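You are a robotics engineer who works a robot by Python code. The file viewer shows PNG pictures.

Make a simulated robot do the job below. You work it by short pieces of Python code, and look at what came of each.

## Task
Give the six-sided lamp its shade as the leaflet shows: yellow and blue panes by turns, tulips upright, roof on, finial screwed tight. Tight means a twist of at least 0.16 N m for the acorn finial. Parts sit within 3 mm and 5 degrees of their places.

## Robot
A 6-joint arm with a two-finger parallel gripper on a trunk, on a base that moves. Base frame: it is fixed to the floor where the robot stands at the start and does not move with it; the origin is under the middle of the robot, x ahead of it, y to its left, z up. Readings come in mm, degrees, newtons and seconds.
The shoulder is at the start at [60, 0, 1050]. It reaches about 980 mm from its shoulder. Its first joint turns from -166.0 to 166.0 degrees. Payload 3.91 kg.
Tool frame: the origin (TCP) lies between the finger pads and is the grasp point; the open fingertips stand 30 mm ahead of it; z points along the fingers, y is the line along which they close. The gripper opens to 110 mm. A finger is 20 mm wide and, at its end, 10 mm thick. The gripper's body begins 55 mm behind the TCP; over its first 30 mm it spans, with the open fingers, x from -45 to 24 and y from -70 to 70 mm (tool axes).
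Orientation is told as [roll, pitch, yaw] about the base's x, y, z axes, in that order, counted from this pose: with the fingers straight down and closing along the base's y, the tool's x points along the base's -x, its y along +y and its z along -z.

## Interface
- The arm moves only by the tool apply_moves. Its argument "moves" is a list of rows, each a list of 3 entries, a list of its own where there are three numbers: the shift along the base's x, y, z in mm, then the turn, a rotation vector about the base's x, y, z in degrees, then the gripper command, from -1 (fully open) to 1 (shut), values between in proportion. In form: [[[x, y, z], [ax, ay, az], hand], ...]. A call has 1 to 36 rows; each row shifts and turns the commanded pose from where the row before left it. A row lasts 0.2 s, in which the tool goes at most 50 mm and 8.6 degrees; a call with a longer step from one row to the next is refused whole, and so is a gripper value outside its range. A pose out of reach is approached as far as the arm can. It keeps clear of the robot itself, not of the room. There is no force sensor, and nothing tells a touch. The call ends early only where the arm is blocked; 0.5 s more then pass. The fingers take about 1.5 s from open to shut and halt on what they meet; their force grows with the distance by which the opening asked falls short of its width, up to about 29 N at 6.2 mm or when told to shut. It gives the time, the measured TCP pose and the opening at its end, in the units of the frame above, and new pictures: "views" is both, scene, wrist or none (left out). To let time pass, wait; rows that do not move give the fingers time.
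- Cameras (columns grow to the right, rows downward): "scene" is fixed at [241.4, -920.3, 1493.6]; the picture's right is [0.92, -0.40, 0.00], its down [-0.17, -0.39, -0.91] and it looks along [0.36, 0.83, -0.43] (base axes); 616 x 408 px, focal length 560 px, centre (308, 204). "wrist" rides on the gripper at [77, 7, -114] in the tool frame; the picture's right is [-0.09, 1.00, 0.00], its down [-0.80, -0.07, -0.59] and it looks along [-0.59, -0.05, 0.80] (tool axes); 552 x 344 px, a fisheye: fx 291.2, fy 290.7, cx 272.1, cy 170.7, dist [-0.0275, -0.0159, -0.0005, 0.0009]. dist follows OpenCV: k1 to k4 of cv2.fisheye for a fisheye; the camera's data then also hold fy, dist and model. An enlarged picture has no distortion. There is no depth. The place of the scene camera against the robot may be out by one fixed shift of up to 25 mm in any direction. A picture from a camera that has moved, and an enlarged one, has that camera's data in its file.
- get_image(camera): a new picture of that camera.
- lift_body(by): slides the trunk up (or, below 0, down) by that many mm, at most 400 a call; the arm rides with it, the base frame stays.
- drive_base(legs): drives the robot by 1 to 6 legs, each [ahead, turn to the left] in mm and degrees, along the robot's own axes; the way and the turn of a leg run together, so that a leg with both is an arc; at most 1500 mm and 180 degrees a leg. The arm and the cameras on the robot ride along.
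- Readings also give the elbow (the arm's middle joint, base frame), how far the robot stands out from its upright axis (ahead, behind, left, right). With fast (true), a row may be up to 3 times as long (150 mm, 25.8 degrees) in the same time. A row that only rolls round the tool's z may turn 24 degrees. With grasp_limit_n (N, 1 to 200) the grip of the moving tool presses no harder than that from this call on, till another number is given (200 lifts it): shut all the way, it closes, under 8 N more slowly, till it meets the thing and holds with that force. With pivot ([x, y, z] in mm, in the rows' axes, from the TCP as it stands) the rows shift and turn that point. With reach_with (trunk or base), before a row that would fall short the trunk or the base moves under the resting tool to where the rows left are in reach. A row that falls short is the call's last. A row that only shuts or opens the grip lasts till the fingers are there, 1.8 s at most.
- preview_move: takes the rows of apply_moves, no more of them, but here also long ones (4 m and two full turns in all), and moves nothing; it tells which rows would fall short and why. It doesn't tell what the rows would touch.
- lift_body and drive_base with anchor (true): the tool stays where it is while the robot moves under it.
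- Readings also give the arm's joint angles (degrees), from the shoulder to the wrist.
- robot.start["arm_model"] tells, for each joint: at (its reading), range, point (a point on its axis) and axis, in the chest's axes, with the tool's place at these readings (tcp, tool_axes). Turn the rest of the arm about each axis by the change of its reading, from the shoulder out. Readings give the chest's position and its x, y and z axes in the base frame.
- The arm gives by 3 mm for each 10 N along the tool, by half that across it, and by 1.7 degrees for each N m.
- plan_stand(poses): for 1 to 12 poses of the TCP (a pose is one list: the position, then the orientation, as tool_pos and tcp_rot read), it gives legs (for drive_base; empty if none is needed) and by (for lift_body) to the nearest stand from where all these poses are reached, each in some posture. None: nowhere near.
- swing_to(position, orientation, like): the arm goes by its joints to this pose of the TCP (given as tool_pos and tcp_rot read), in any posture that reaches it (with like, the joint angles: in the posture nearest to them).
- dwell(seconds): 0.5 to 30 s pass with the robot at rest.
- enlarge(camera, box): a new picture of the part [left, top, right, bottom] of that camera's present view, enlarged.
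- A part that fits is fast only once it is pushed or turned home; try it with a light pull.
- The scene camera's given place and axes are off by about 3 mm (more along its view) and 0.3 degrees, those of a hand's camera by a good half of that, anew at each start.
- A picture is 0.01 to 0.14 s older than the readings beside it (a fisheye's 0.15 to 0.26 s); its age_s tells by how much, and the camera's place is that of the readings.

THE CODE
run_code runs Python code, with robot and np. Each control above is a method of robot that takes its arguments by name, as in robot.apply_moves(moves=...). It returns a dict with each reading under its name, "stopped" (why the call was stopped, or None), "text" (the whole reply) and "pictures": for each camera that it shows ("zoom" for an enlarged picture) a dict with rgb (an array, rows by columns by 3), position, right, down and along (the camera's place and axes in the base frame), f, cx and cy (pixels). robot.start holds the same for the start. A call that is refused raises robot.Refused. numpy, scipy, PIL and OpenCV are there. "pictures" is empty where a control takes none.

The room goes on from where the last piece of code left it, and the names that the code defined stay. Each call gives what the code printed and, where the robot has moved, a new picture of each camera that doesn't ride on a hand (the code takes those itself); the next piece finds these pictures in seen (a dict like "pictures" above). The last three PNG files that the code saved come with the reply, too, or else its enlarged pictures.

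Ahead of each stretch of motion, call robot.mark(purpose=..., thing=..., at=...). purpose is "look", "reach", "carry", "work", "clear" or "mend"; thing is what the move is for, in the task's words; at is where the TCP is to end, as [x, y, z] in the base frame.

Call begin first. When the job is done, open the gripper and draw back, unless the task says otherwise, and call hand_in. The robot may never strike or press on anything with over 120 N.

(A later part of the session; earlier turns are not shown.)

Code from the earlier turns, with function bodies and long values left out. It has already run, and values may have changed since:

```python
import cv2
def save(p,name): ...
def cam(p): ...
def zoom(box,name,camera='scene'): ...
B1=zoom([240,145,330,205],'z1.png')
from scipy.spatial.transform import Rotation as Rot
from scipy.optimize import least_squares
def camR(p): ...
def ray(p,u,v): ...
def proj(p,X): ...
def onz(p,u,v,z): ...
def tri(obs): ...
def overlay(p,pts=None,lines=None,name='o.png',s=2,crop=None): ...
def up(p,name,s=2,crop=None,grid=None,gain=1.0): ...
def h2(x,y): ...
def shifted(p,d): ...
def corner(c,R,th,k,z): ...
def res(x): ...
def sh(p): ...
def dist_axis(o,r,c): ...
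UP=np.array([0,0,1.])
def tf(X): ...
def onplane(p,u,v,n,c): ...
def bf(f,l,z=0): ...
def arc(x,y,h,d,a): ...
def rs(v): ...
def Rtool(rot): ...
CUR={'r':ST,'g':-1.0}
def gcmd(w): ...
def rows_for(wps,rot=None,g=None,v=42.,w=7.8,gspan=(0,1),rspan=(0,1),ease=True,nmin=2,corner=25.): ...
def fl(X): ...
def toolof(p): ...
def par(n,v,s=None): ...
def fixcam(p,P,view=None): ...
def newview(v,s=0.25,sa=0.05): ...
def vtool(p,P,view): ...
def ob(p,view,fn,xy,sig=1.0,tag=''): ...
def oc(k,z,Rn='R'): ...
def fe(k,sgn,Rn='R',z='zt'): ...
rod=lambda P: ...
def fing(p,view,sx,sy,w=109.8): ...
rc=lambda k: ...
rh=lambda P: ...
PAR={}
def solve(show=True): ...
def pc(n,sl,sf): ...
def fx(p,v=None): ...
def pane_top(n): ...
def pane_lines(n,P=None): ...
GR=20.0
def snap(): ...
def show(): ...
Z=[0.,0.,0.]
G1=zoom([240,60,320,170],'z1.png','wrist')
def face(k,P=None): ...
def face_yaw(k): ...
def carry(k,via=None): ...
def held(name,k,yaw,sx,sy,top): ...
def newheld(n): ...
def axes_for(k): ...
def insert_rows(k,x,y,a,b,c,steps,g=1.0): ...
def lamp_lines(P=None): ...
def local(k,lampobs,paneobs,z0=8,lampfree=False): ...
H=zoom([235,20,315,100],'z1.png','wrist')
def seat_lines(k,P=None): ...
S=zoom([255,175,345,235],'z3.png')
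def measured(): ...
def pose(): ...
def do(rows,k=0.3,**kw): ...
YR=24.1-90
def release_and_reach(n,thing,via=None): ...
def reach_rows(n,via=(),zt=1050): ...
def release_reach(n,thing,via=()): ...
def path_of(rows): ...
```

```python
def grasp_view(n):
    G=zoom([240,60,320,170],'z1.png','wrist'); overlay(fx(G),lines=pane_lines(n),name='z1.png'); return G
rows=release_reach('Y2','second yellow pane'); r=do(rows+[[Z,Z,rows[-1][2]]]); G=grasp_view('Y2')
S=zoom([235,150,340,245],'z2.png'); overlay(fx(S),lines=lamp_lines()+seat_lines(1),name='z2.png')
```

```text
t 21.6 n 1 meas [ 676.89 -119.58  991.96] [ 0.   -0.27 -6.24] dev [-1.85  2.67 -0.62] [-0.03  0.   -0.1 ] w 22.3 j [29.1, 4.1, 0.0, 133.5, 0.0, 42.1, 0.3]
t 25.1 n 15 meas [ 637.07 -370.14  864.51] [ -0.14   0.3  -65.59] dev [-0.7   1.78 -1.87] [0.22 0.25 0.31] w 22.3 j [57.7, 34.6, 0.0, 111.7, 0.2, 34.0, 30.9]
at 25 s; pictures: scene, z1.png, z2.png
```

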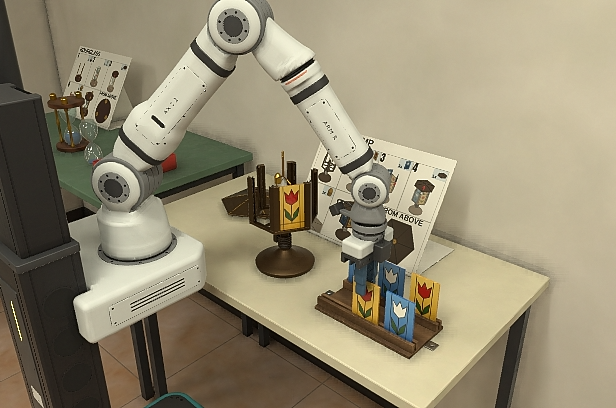

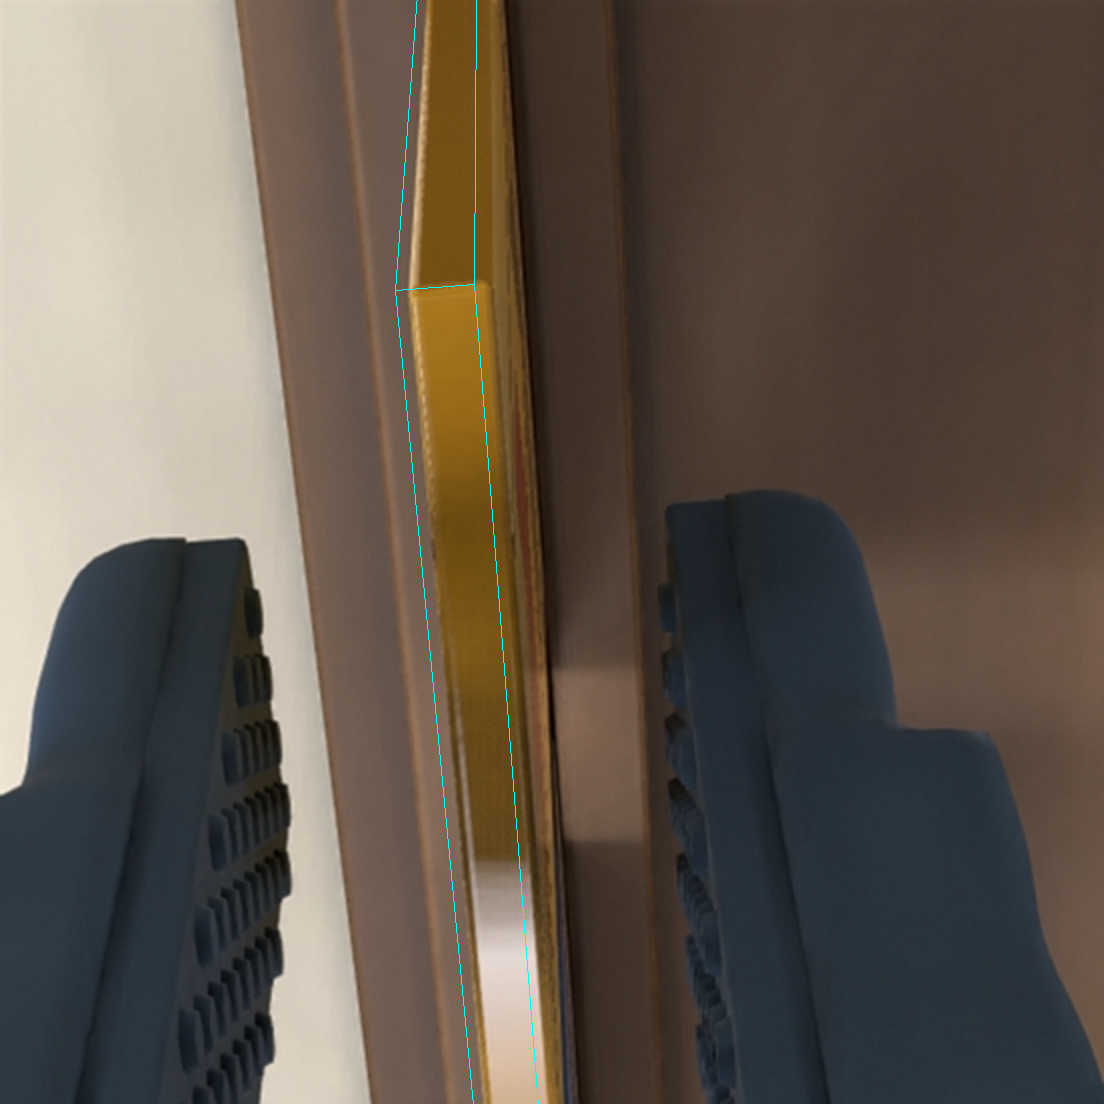

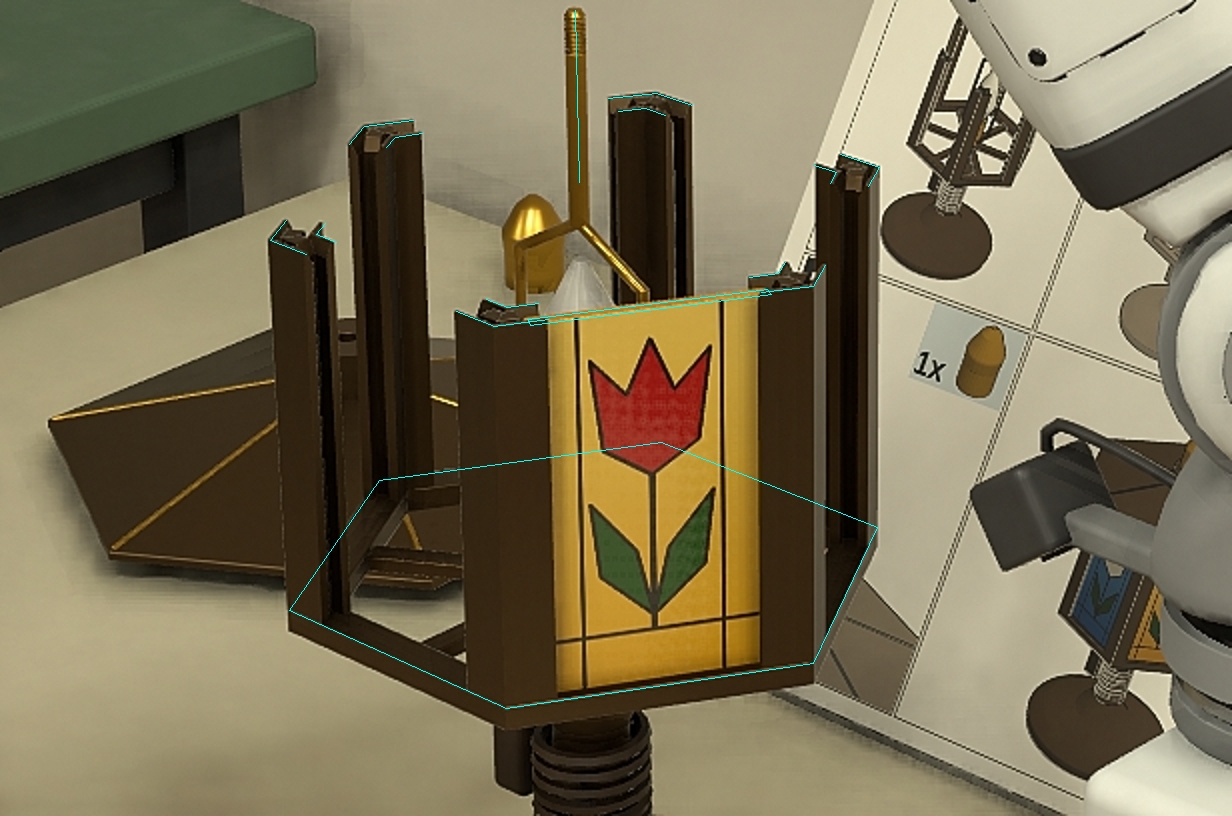

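```python
def intool(p,xy,axis,val):
    q=fx(p); o,d_=ray(q,*(np.array(h2(*xy))+.5)); T_,R_=toolof(p); o=R_.T@(o-T_); d_=R_.T@d_
    return o+d_*(val-o[axis])/d_[axis]
print('held Y1',intool(G1,(402,234.5),2,10)); print('Y2',intool(G,(450,286),2,10),intool(G,(450,286),2,8.5))
S=zoom([272,215,312,240],'z1.png'); up(S,'z1.png',2,gain=1.8)
S2=zoom([335,255,425,315],'z2.png'); T_,e_=pose(); Rt=Rtool(e_)
overlay(fx(S2),pts=[T_+Rt@[a,b,30] for a in(-9.8,9.8) for b in (-12,12,-21)],lines=pane_lines('Y2'),name='z2.png')
```

```text
held Y1 [33.   -0.42 10.  ]
Y2 [30.42  1.56 10.  ] [30.96  1.62  8.5 ]
at 25 s; pictures: z1.png, z2.png
```

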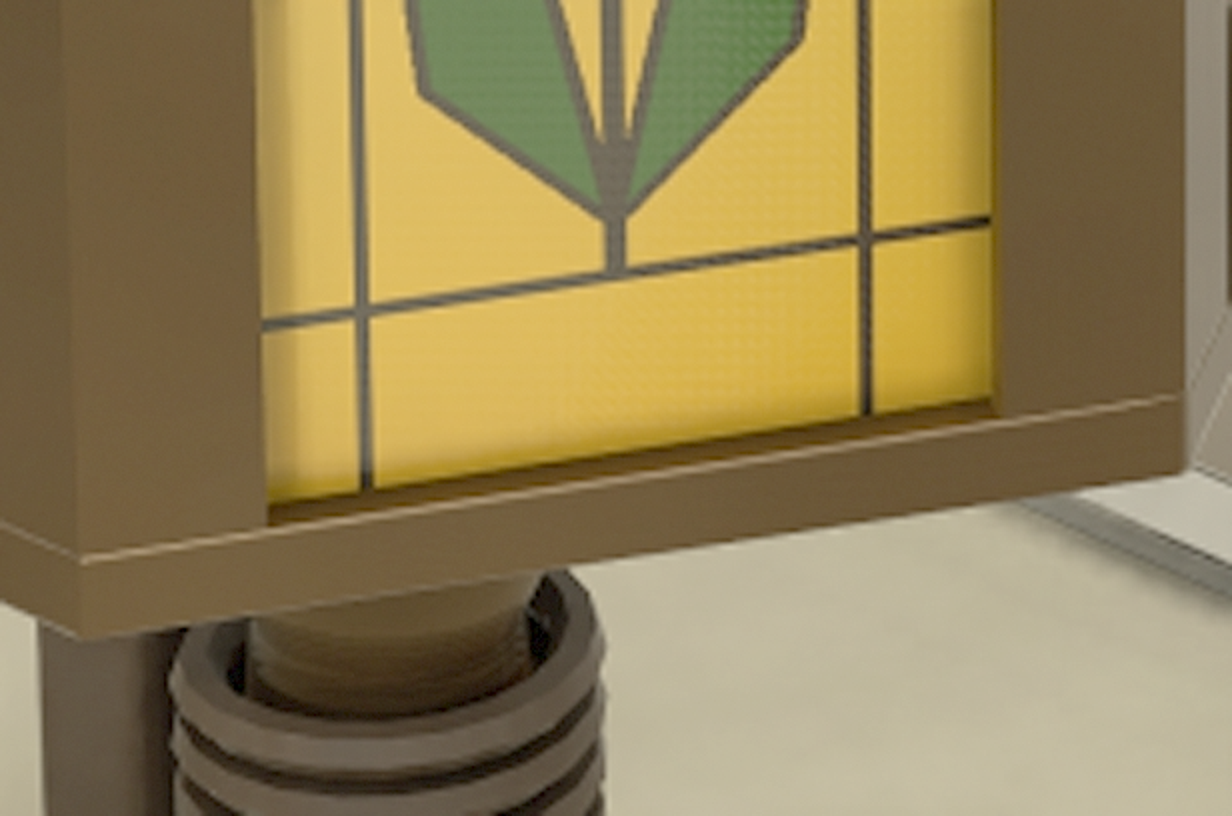

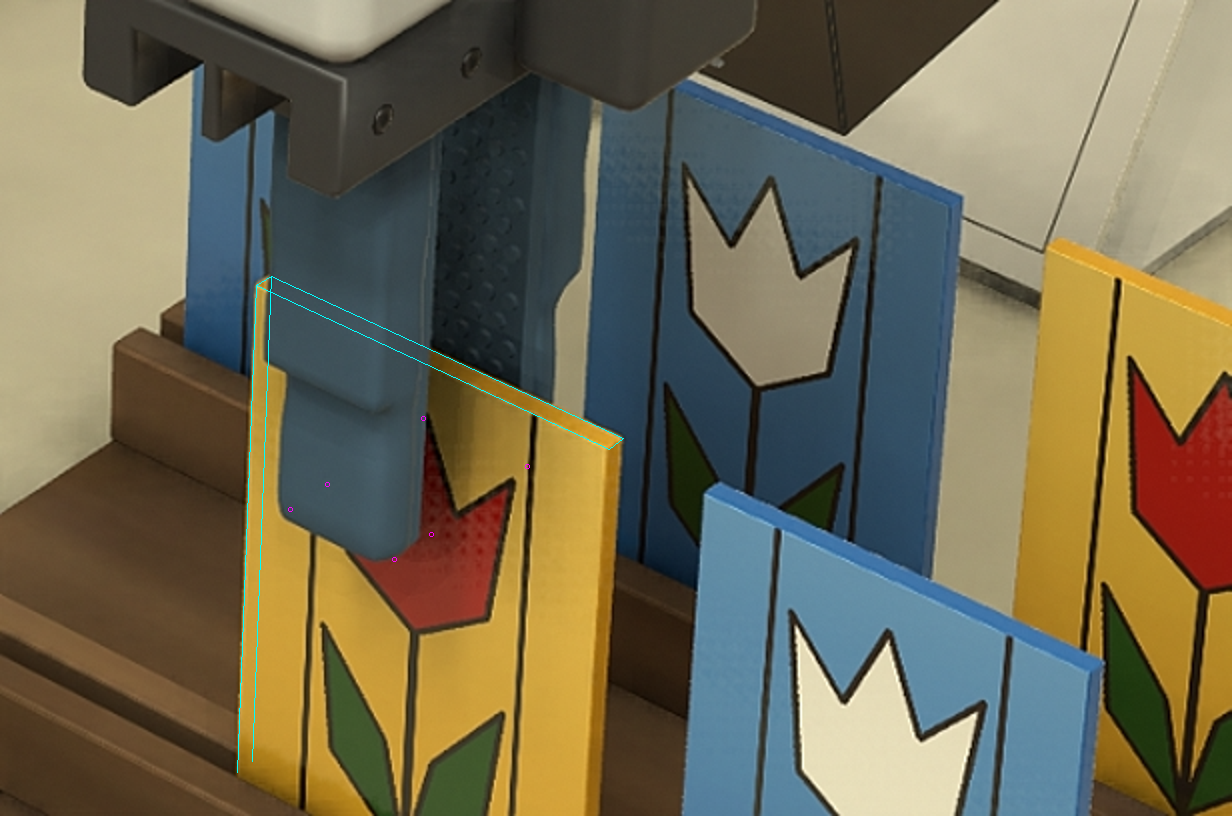

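```python
def centre_close(dx,dy,dz=0.):
    """dx,dy in tool axes; the estimate of the pose is corrected by the same amount"""
    Rt=Rtool(pose()[1]); v=Rt@[dx,dy,0]+UP*dz; g=CUR['g']
    rows=[]
    if np.linalg.norm(v)>0.8: rows=[[fl(v),Z,gcmd(14)]]
    return rows+[[Z,Z,1.0]]
r=do(centre_close(-2.0,1.8,0.5),k=0.15)
CUR['T']=0.5*(CUR['T']+pane_top('Y2')+[0,0,30-GR])
if 2<r['gripper_width']<5:
    rows=carry(5,via=[bf(632,-70)]); print(path_of(rows)); r=do(rows,k=0.15)
    H=zoom([235,20,315,100],'z1.png','wrist'); up(H,'z1.png',2,gain=1.4)
    S=zoom([230,110,335,190],'z2.png'); up(S,'z2.png',2,gain=1.4)
    Hb=zoom([105,20,245,180],'z3.png','wrist'); up(Hb,'z3.png',2,gain=1.5)
```

```text
t 26.8 n 2 meas [ 639.22 -372.86  865.52] [ -0.17   0.37 -65.6 ] dev [-0.14  0.53 -0.8 ] [0.21 0.23 0.2 ] w 3.5 j [57.7, 34.9, 0.0, 111.0, 0.1, 34.6, 30.9]
[[ 638.55 -372.62  877.  ]
 [ 638.55 -372.62  901.11]
 [ 638.55 -372.62  938.61]
 [ 638.55 -372.62  978.79]
 [ 638.55 -372.62 1018.97]
 [ 638.55 -372.32 1059.14]
 [ 638.34 -362.61 1097.73]
 [ 637.68 -332.16 1122.63]
 [ 636.82 -292.56 1127.98]
 [ 635.95 -252.39 1127.98]
 [ 635.08 -212.22 1127.98]
 [ 634.21 -172.05 1127.98]
 [ 633.34 -131.88 1127.98]
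 [ 633.8   -91.75 1127.98]
 [ 645.26  -53.45 1127.98]
 [ 665.5   -21.93 1127.98]
 [ 678.79   -2.87 1124.42]
 [ 679.46   -1.9  1113.98]
 [ 679.46   -1.9  1113.98]]
t 30.8 n 19 meas [ 677.59   -4.57 1110.9 ] [  -0.16    0.08 -125.97] dev [-1.87 -2.67 -3.07] [ 0.16  0.08 -0.01] w 3.5 j [9.7, -11.9, 0.0, 128.3, 0.2, 63.5, 139.3]
at 31 s; pictures: scene, z1.png, z2.png, z3.png
```

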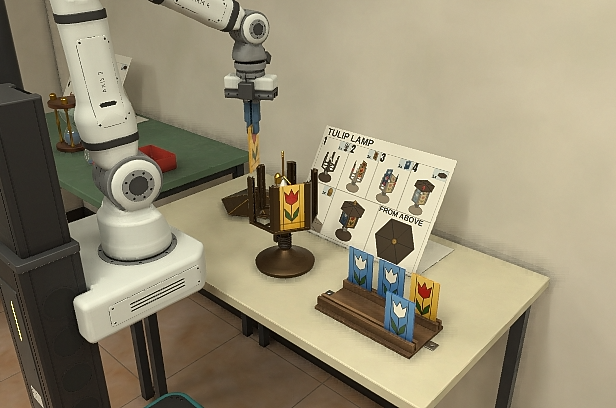

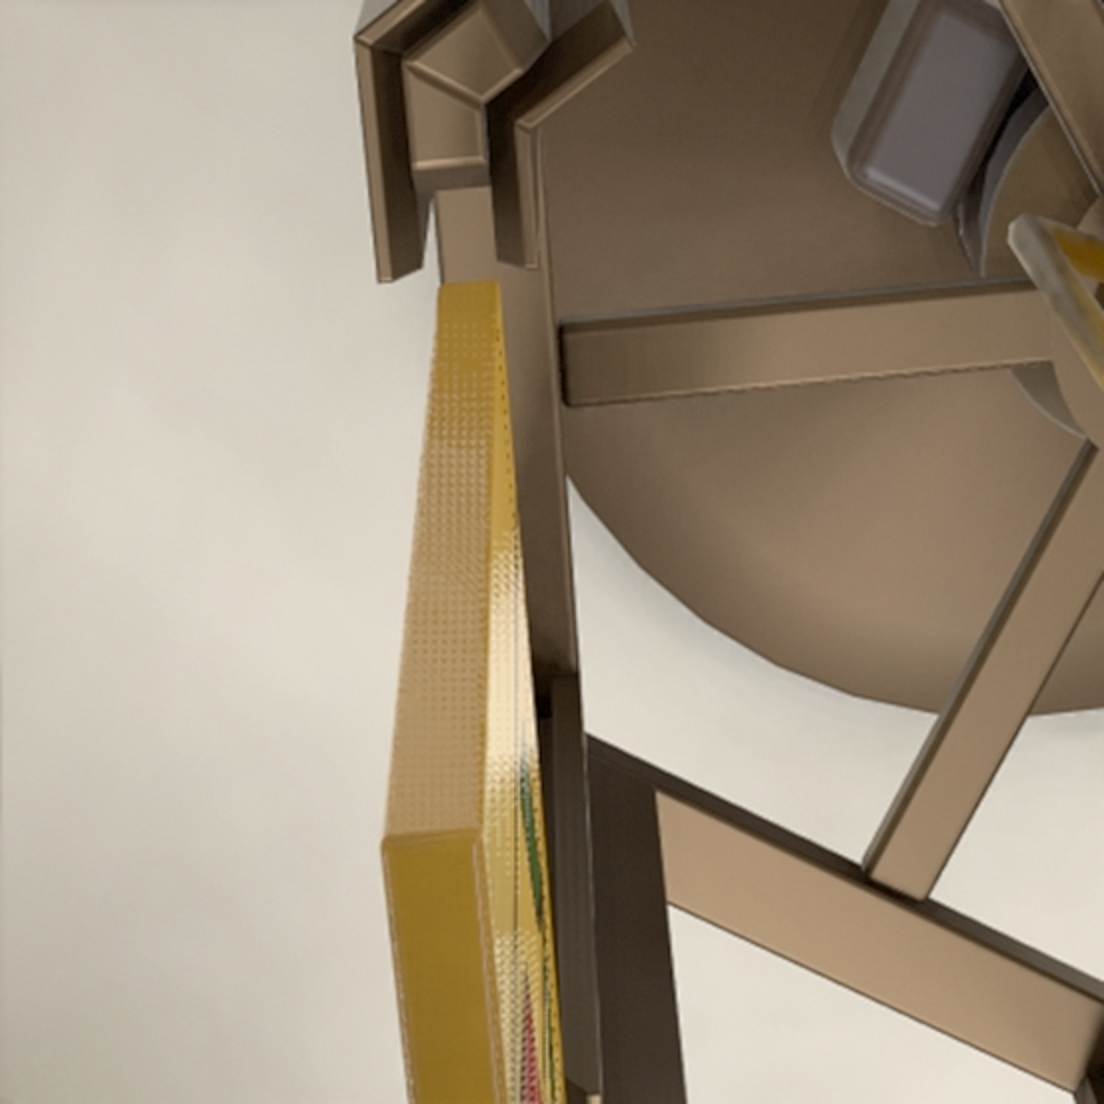

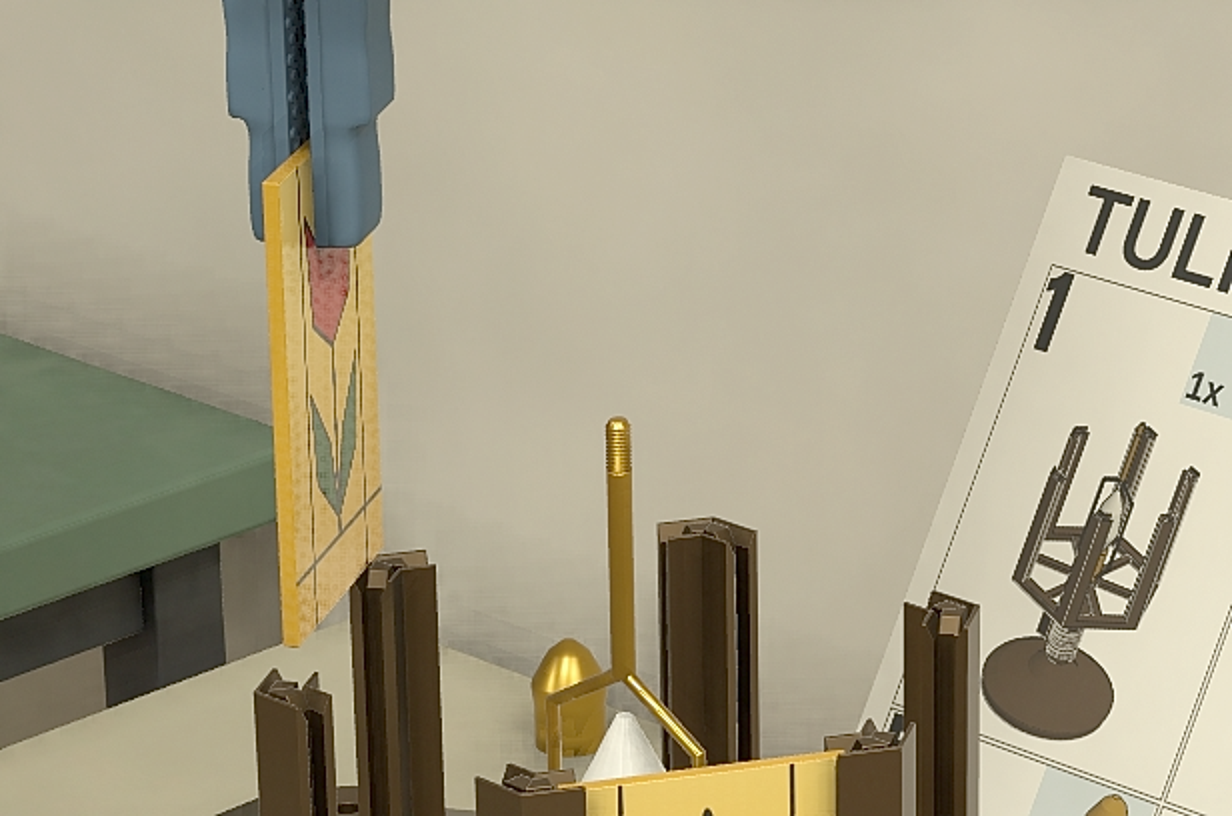

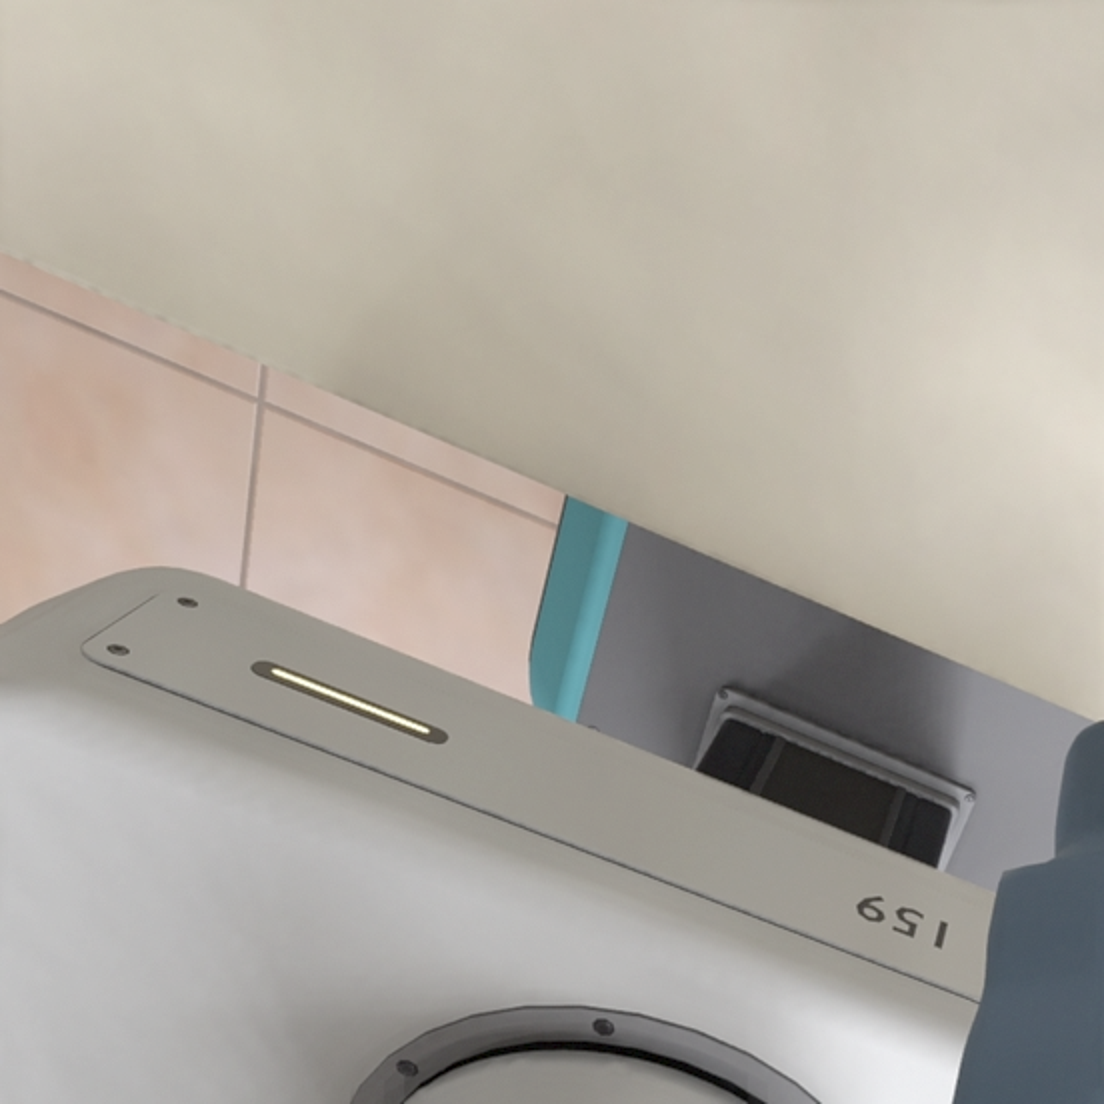

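```python
PAR['ph']=110.3; PH=110.3; BOT=PH+30-GR
q=local(5,[(H,oc(5,'zt'),(353,37)),(H,fe(5,1),(377,283)),(H,oc(5,'zt','Ri'),(542,126)),(H,fe(5,1,'Ri'),(539,267)),(H,fe(5,-1,'Ri'),(635,45)),(H,fe(0,-1,'Ri','zr'),(579,672)),(H,oc(0,'zb','Ri'),(585,733))],
  [(H,(1,-1,0),(440,285)),(H,(1,1,0),(499,280)),(H,(1,-1,1),(381,842)),(H,(1,1,1),(480,832)),(S,(-1,-1,1),(262,184)),(S,(-1,1,1),(277,185)),(S,(-1,-1,0),(284,646)),(S,(-1,1,0),(299,647))])
```

```text
ux=-0.91(0.23) uy=-0.62(0.21) uz=0.73(0.70) ua=-0.17(0.08) ub=0.04(0.08) uc=-0.03(0.12) hx=-3.09(0.11) hy=0.94(0.14) hz=7.88(0.28) ha=0.00(0.10) hb=-0.54(0.11) hc=0.15(0.22)
res [-0.4 -2.  -0.1 -0.2 -5.1  1.2  1.4  0.2  1.2  0.5  0.5  0.3 -0.2  0.3  0.6 -0.1 -0.6 -0.2  0.3 -0.3 -0.3  0.5 -0.1 -1.2  0.3 -1.1 -0.2  1.2 -0.1
  1.3]
at 31 s; pictures: none, as the robot has not moved
```

```python
def enter(k,q,depth=30,kk=0.15):
    rows=insert_rows(k,q['hx'],q['hy'],q['ha'],q['hb'],q['hc']*0.5,[1,3,5,7])
    left=q['hz']+depth-16; rows+=[[fl(-UP*left*f_),Z,1.0] for f_ in (0.4,0.4,0.2)]+[[Z,Z,1.0]]
    return do(rows,k=kk)
r=enter(5,q)
H=zoom([235,20,315,100],'z1.png','wrist'); up(H,'z1.png',2,gain=1.4)
S=zoom([230,130,335,210],'z2.png')
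def held_lines(k,z,P=None):
    P=dict(P or PAR); P.update(hx=0,hy=0,hz=z,ha=0,hb=0,hc=0); yw=face_yaw(k); f=lambda *s: held('h',k,yw,*s)(P)
    return [[f(*s) for s in [(1,-1,1),(-1,-1,1),(-1,1,1),(1,1,1),(1,-1,1)]]]+[[f(a,b,1),f(a,b,min(1,max(0,-z/PH)))] for a in(1,-1) for b in (1,-1)]
overlay(fx(S),lines=lamp_lines()+held_lines(5,-30),name='z2.png')
```

```text
t 32.6 n 8 meas [ 678.92   -3.29 1074.17] [  -0.48    0.13 -125.93] dev [-1.49 -2.77 -1.46] [-0.07  0.62  0.12] w 3.5 j [9.4, -8.9, 0.0, 132.1, 0.5, 57.0, 139.5]
at 33 s; pictures: scene, z1.png, z2.png
```

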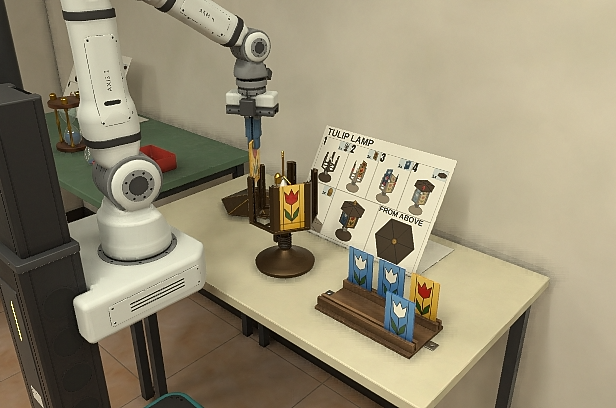

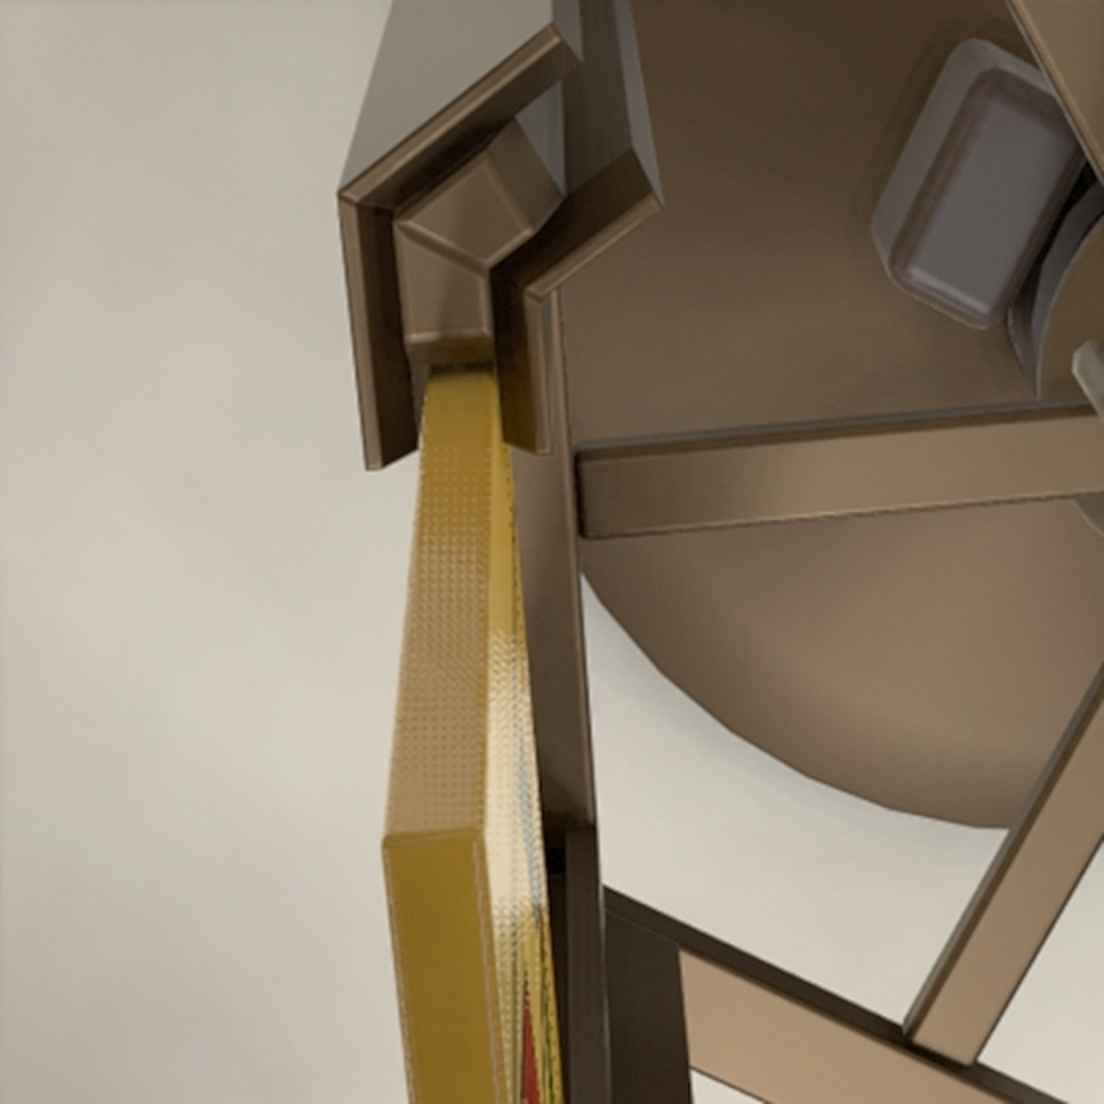

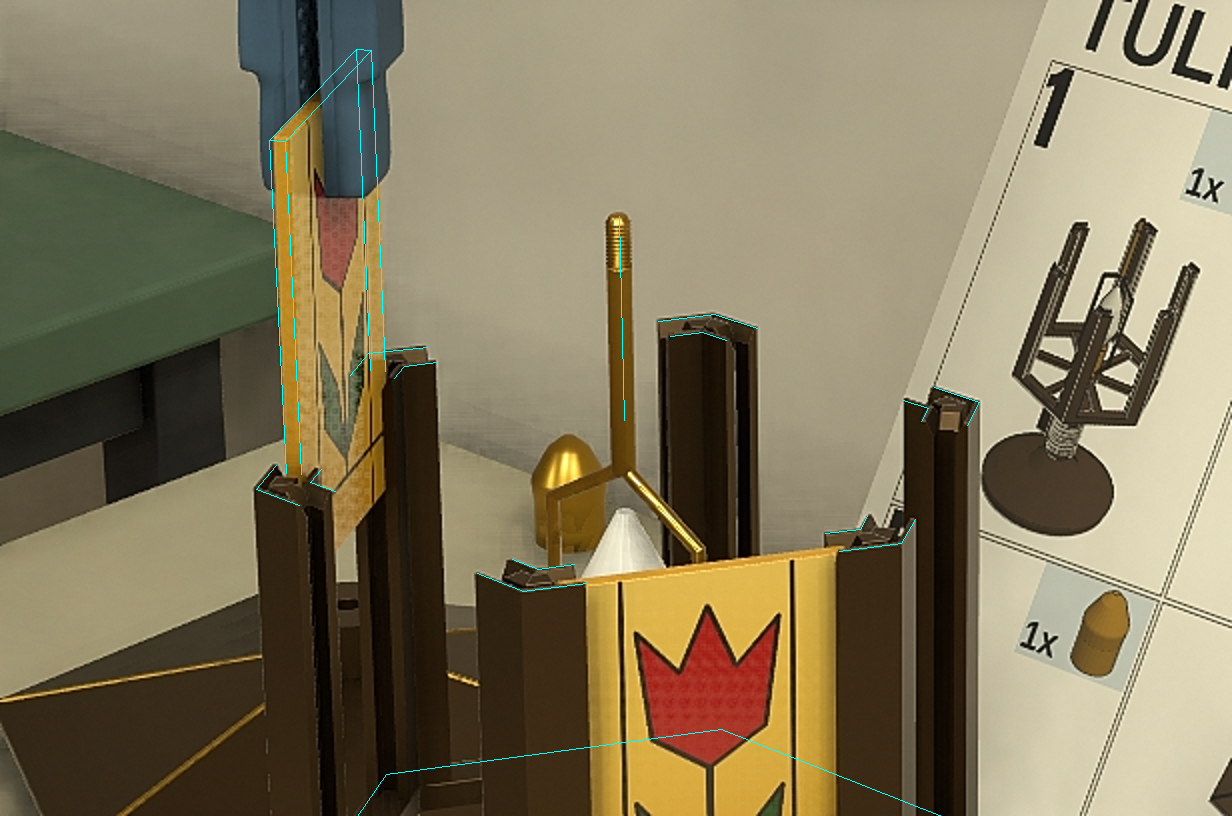

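```python
def seat(k,left,dx=0.,dy=0.):
    ex,ey=axes_for(k); st=np.array([7,13,16,16,14,9,4,1.5]); st=st*left/st.sum()
    rows=[[fl(-UP*s),Z,1.0] for s in st]; rows[0][0]=fl(np.array(rows[0][0])+ex*dx+ey*dy)
    r=do(rows+[[Z,Z,1.0]],k=0.15)
    H=zoom([235,20,315,100],'z1.png','wrist'); up(H,'z1.png',2,gain=1.4)
    S=zoom([238,150,328,210],'z2.png'); overlay(fx(S),lines=lamp_lines()[1:]+seat_lines(k),name='z2.png')
    return H,S
H,S=seat(5,82.7,0,-0.4)
```

```text
t 34.5 n 9 meas [679.2   -2.09 992.72] [  -0.26    0.52 -126.08] dev [-0.78 -1.51  0.01] [ 0.13  0.12 -0.05] w 3.5 j [9.3, -1.2, 0.0, 139.6, 0.9, 41.3, 139.2]
at 35 s; pictures: scene, z1.png, z2.png
```

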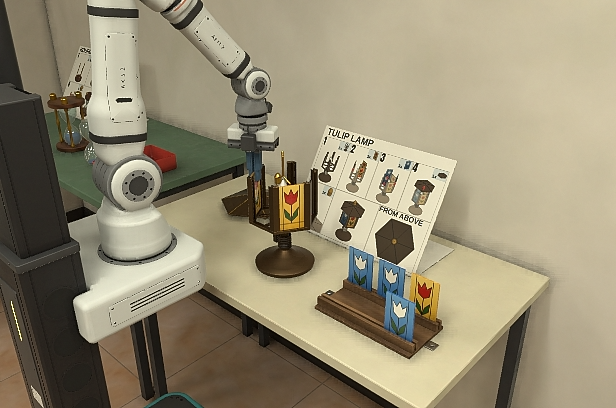

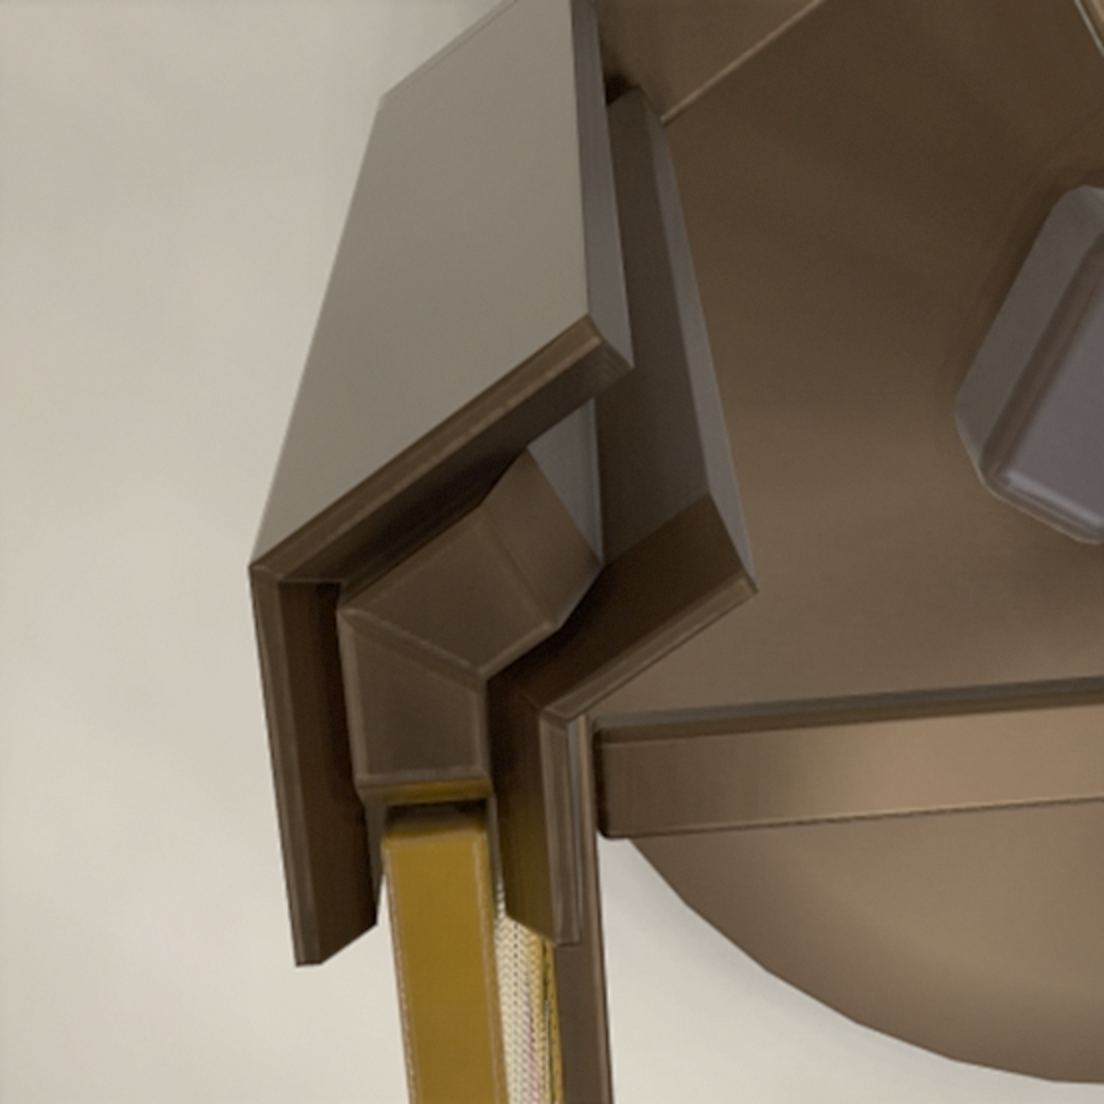

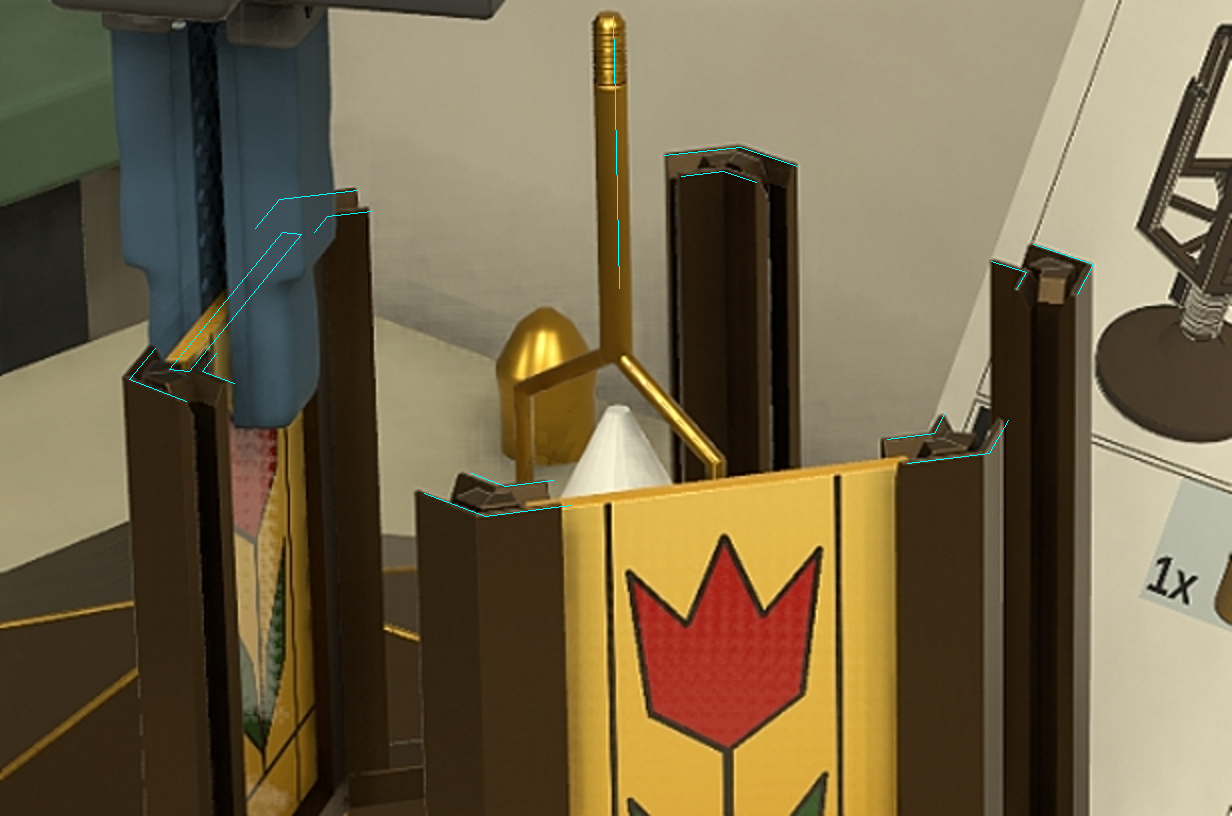

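```python
def release_reach(n,thing,via=(),zt=1062):
    p0,_=pose(); t=pane_top(n)+[0,0,30-GR]
    robot.mark(purpose='clear',thing=CUR['thing'],at=fl(p0+[0,0,45]))
    do([[Z,Z,gcmd(22)]],k=0.1)
    CUR['thing']=thing; robot.mark(purpose='reach',thing=thing,at=fl(t))
    rows=reach_rows(n,via,zt=zt)
    return rows+[[Z,Z,rows[-1][2]]]
LAMP0={n:PAR[n] for n in ('cx','cy','th')}
def gray(p): return cv2.cvtColor(p['rgb'],cv2.COLOR_RGB2GRAY).astype(np.float32)
def match(a,b,c,h=14,s=14):
    x,y=int(round(c[0])),int(round(c[1])); hx,hy=(h,h) if np.isscalar(h) else h
    T=a[y-hy:y+hy+1,x-hx:x+hx+1]; y0=max(0,y-hy-s); x0=max(0,x-hx-s); W=b[y0:y+hy+s+1,x0:x+hx+s+1]
    m=cv2.matchTemplate(W,T,cv2.TM_CCOEFF_NORMED); _,mx,_,(i,j)=cv2.minMaxLoc(m)
    sub=lambda l,c_,r: 0.5*(l-r)/(l-2*c_+r)
    di=sub(*m[j,i-1:i+2]) if 0<i<m.shape[1]-1 else 0; dj=sub(*m[j-1:j+2,i]) if 0<j<m.shape[0]-1 else 0
    return np.array([x0+i+di-(x-hx),y0+j+dj-(y-hy)]),mx
def track_lamp(update=True):
    N=robot.enlarge(camera='scene',box=[240,145,330,205])['pictures']['zoom']; a=gray(B1); b=gray(N); q=fx(B1)
    P0=dict(PAR); P0.update(LAMP0)
    fns=[(lambda k: (lambda P: 0.5*(oc(k,'zt')(P)+oc(k,'zt','Ri')(P))))(k) for k in range(6)]+[rod]
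    O=[]
    for f in fns:
        c=proj(q,f(P0))[0]; dd,mx=match(a,b,c,(16,12)); 
        if mx>0.7: O.append((f,c+dd,dd,mx))
    def rs(x):
        P=dict(P0); P.update(cx=x[0],cy=x[1],th=x[2]); return np.concatenate([proj(q,f(P))[0]-c for f,c,_,_ in O])
    s=least_squares(rs,[P0['cx'],P0['cy'],P0['th']],loss='soft_l1',f_scale=0.3)
    print('lamp moved',s.x-[P0['cx'],P0['cy'],P0['th']],'res',np.round(s.fun,1),'scores',[round(o[3],2) for o in O])
    if update: PAR.update(cx=s.x[0],cy=s.x[1],th=s.x[2])
    return N
rows=release_reach('Y3','third yellow pane',zt=1092); print(path_of(rows)); r=do(rows,k=0.2); G=grasp_view('Y3')
N=track_lamp(); overlay(fx(N),lines=lamp_lines()[1:]+seat_lines(5),name='z2.png')
```

```text
t 35.3 n 1 meas [680.8   -2.05 992.27] [  -0.26    0.64 -126.08] dev [ 0.93 -1.24 -0.45] [ 0.2   0.03 -0.04] w 22.3 j [9.3, -1.0, 0.0, 139.5, 0.9, 41.3, 139.2]
[[ 679.96   -0.93 1003.52]
 [ 679.96   -0.93 1027.93]
 [ 679.97   -1.02 1065.91]
 [ 682.65  -26.62 1090.49]
 [ 686.88  -67.03 1088.36]
 [ 691.12 -107.44 1086.14]
 [ 695.35 -147.85 1083.92]
 [ 699.58 -188.26 1081.69]
 [ 703.81 -228.67 1079.47]
 [ 708.05 -269.08 1077.25]
 [ 712.28 -309.49 1075.03]
 [ 716.51 -349.9  1072.8 ]
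 [ 720.73 -390.17 1069.16]
 [ 724.58 -426.97 1053.31]
 [ 726.96 -449.68 1020.41]
 [ 727.56 -455.39  980.32]
 [ 727.56 -455.39  939.63]
 [ 727.56 -455.39  901.65]
 [ 727.56 -455.39  877.23]
 [ 727.56 -455.39  866.38]
 [ 727.56 -455.39  866.38]]
t 39.8 n 21 meas [ 732.36 -454.78  866.83] [ -0.    -0.02 -65.94] dev [4.8  0.61 0.45] [-0.02 -0.01 -0.04] w 22.3 j [54.3, 47.0, 0.0, 85.5, 0.1, 47.6, 34.8]
lamp moved [-0.27  0.32 -0.4 ] res [-0.   0.2  0.1 -0.1 -1.  -0.   0.4 -0.  -0.1 -0.1  0.   0.2  0.1 -0.1] scores [0.94, 0.84, 0.79, 0.96, 0.99, 0.95, 0.96]
at 40 s; pictures: scene, z1.png, z2.png
```

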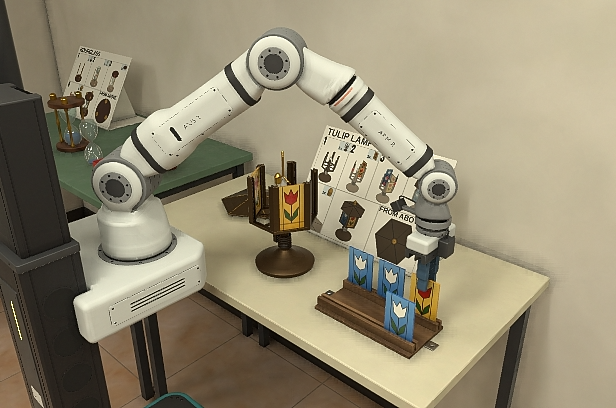

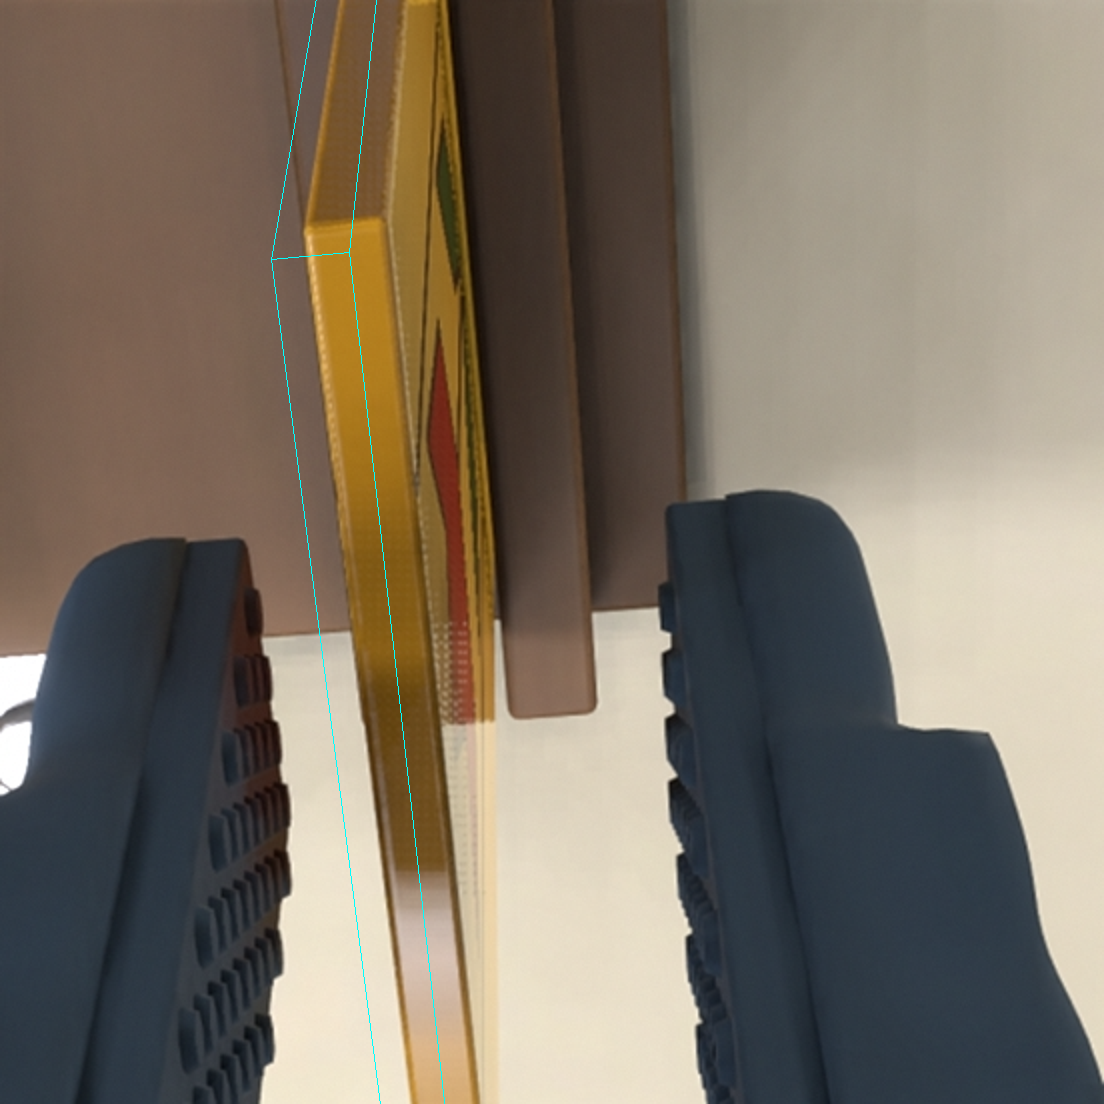

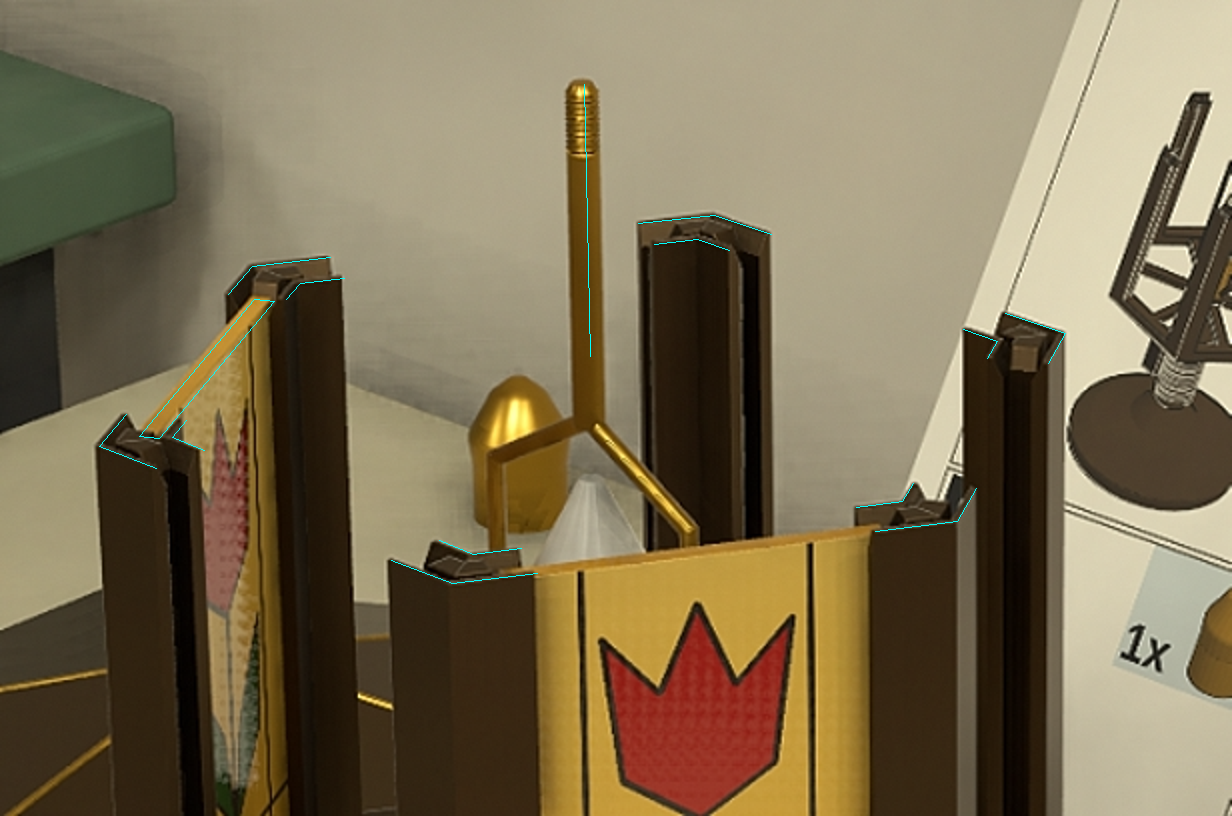

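```python
def grip_carry(n,G,xy,k,via=None,sbox=[255,110,360,190]):
    e=intool(G,xy,2,10)-[33,-0.4,10]; print('offset',e)
    r=do(centre_close(e[0],e[1],0),k=0.15)
    CUR['T']=0.5*(CUR['T']+pane_top(n)+[0,0,30-GR])
    assert 2<r['gripper_width']<5
    rows=carry(k,via=via); r=do(rows,k=0.2)
    H=zoom([235,20,315,100],'z1.png','wrist'); up(H,'z1.png',2,gain=1.4)
    S=zoom(sbox,'z2.png'); up(S,'z2.png',2,gain=1.4)
    return H,S
H,S=grip_carry('Y3',G,(345,221),3)
```

```text
offset [ 0.84 -2.57  0.  ]
t 41.5 n 2 meas [ 726.51 -455.81  868.34] [  0.01  -0.03 -66.05] dev [ 0.55 -1.39  1.87] [-0.02 -0.02 -0.14] w 3.5 j [54.5, 46.7, 0.0, 86.0, 0.1, 47.4, 34.6]
t 45.5 n 19 meas [ 781.17  -63.29 1113.64] [  0.02  -0.18 -66.47] dev [-2.47 -0.44 -0.84] [-0.15 -0.09 -0.1 ] w 3.5 j [14.8, 4.2, 0.0, 111.4, -0.2, 64.3, 75.0]
at 46 s; pictures: scene, z1.png, z2.png
```

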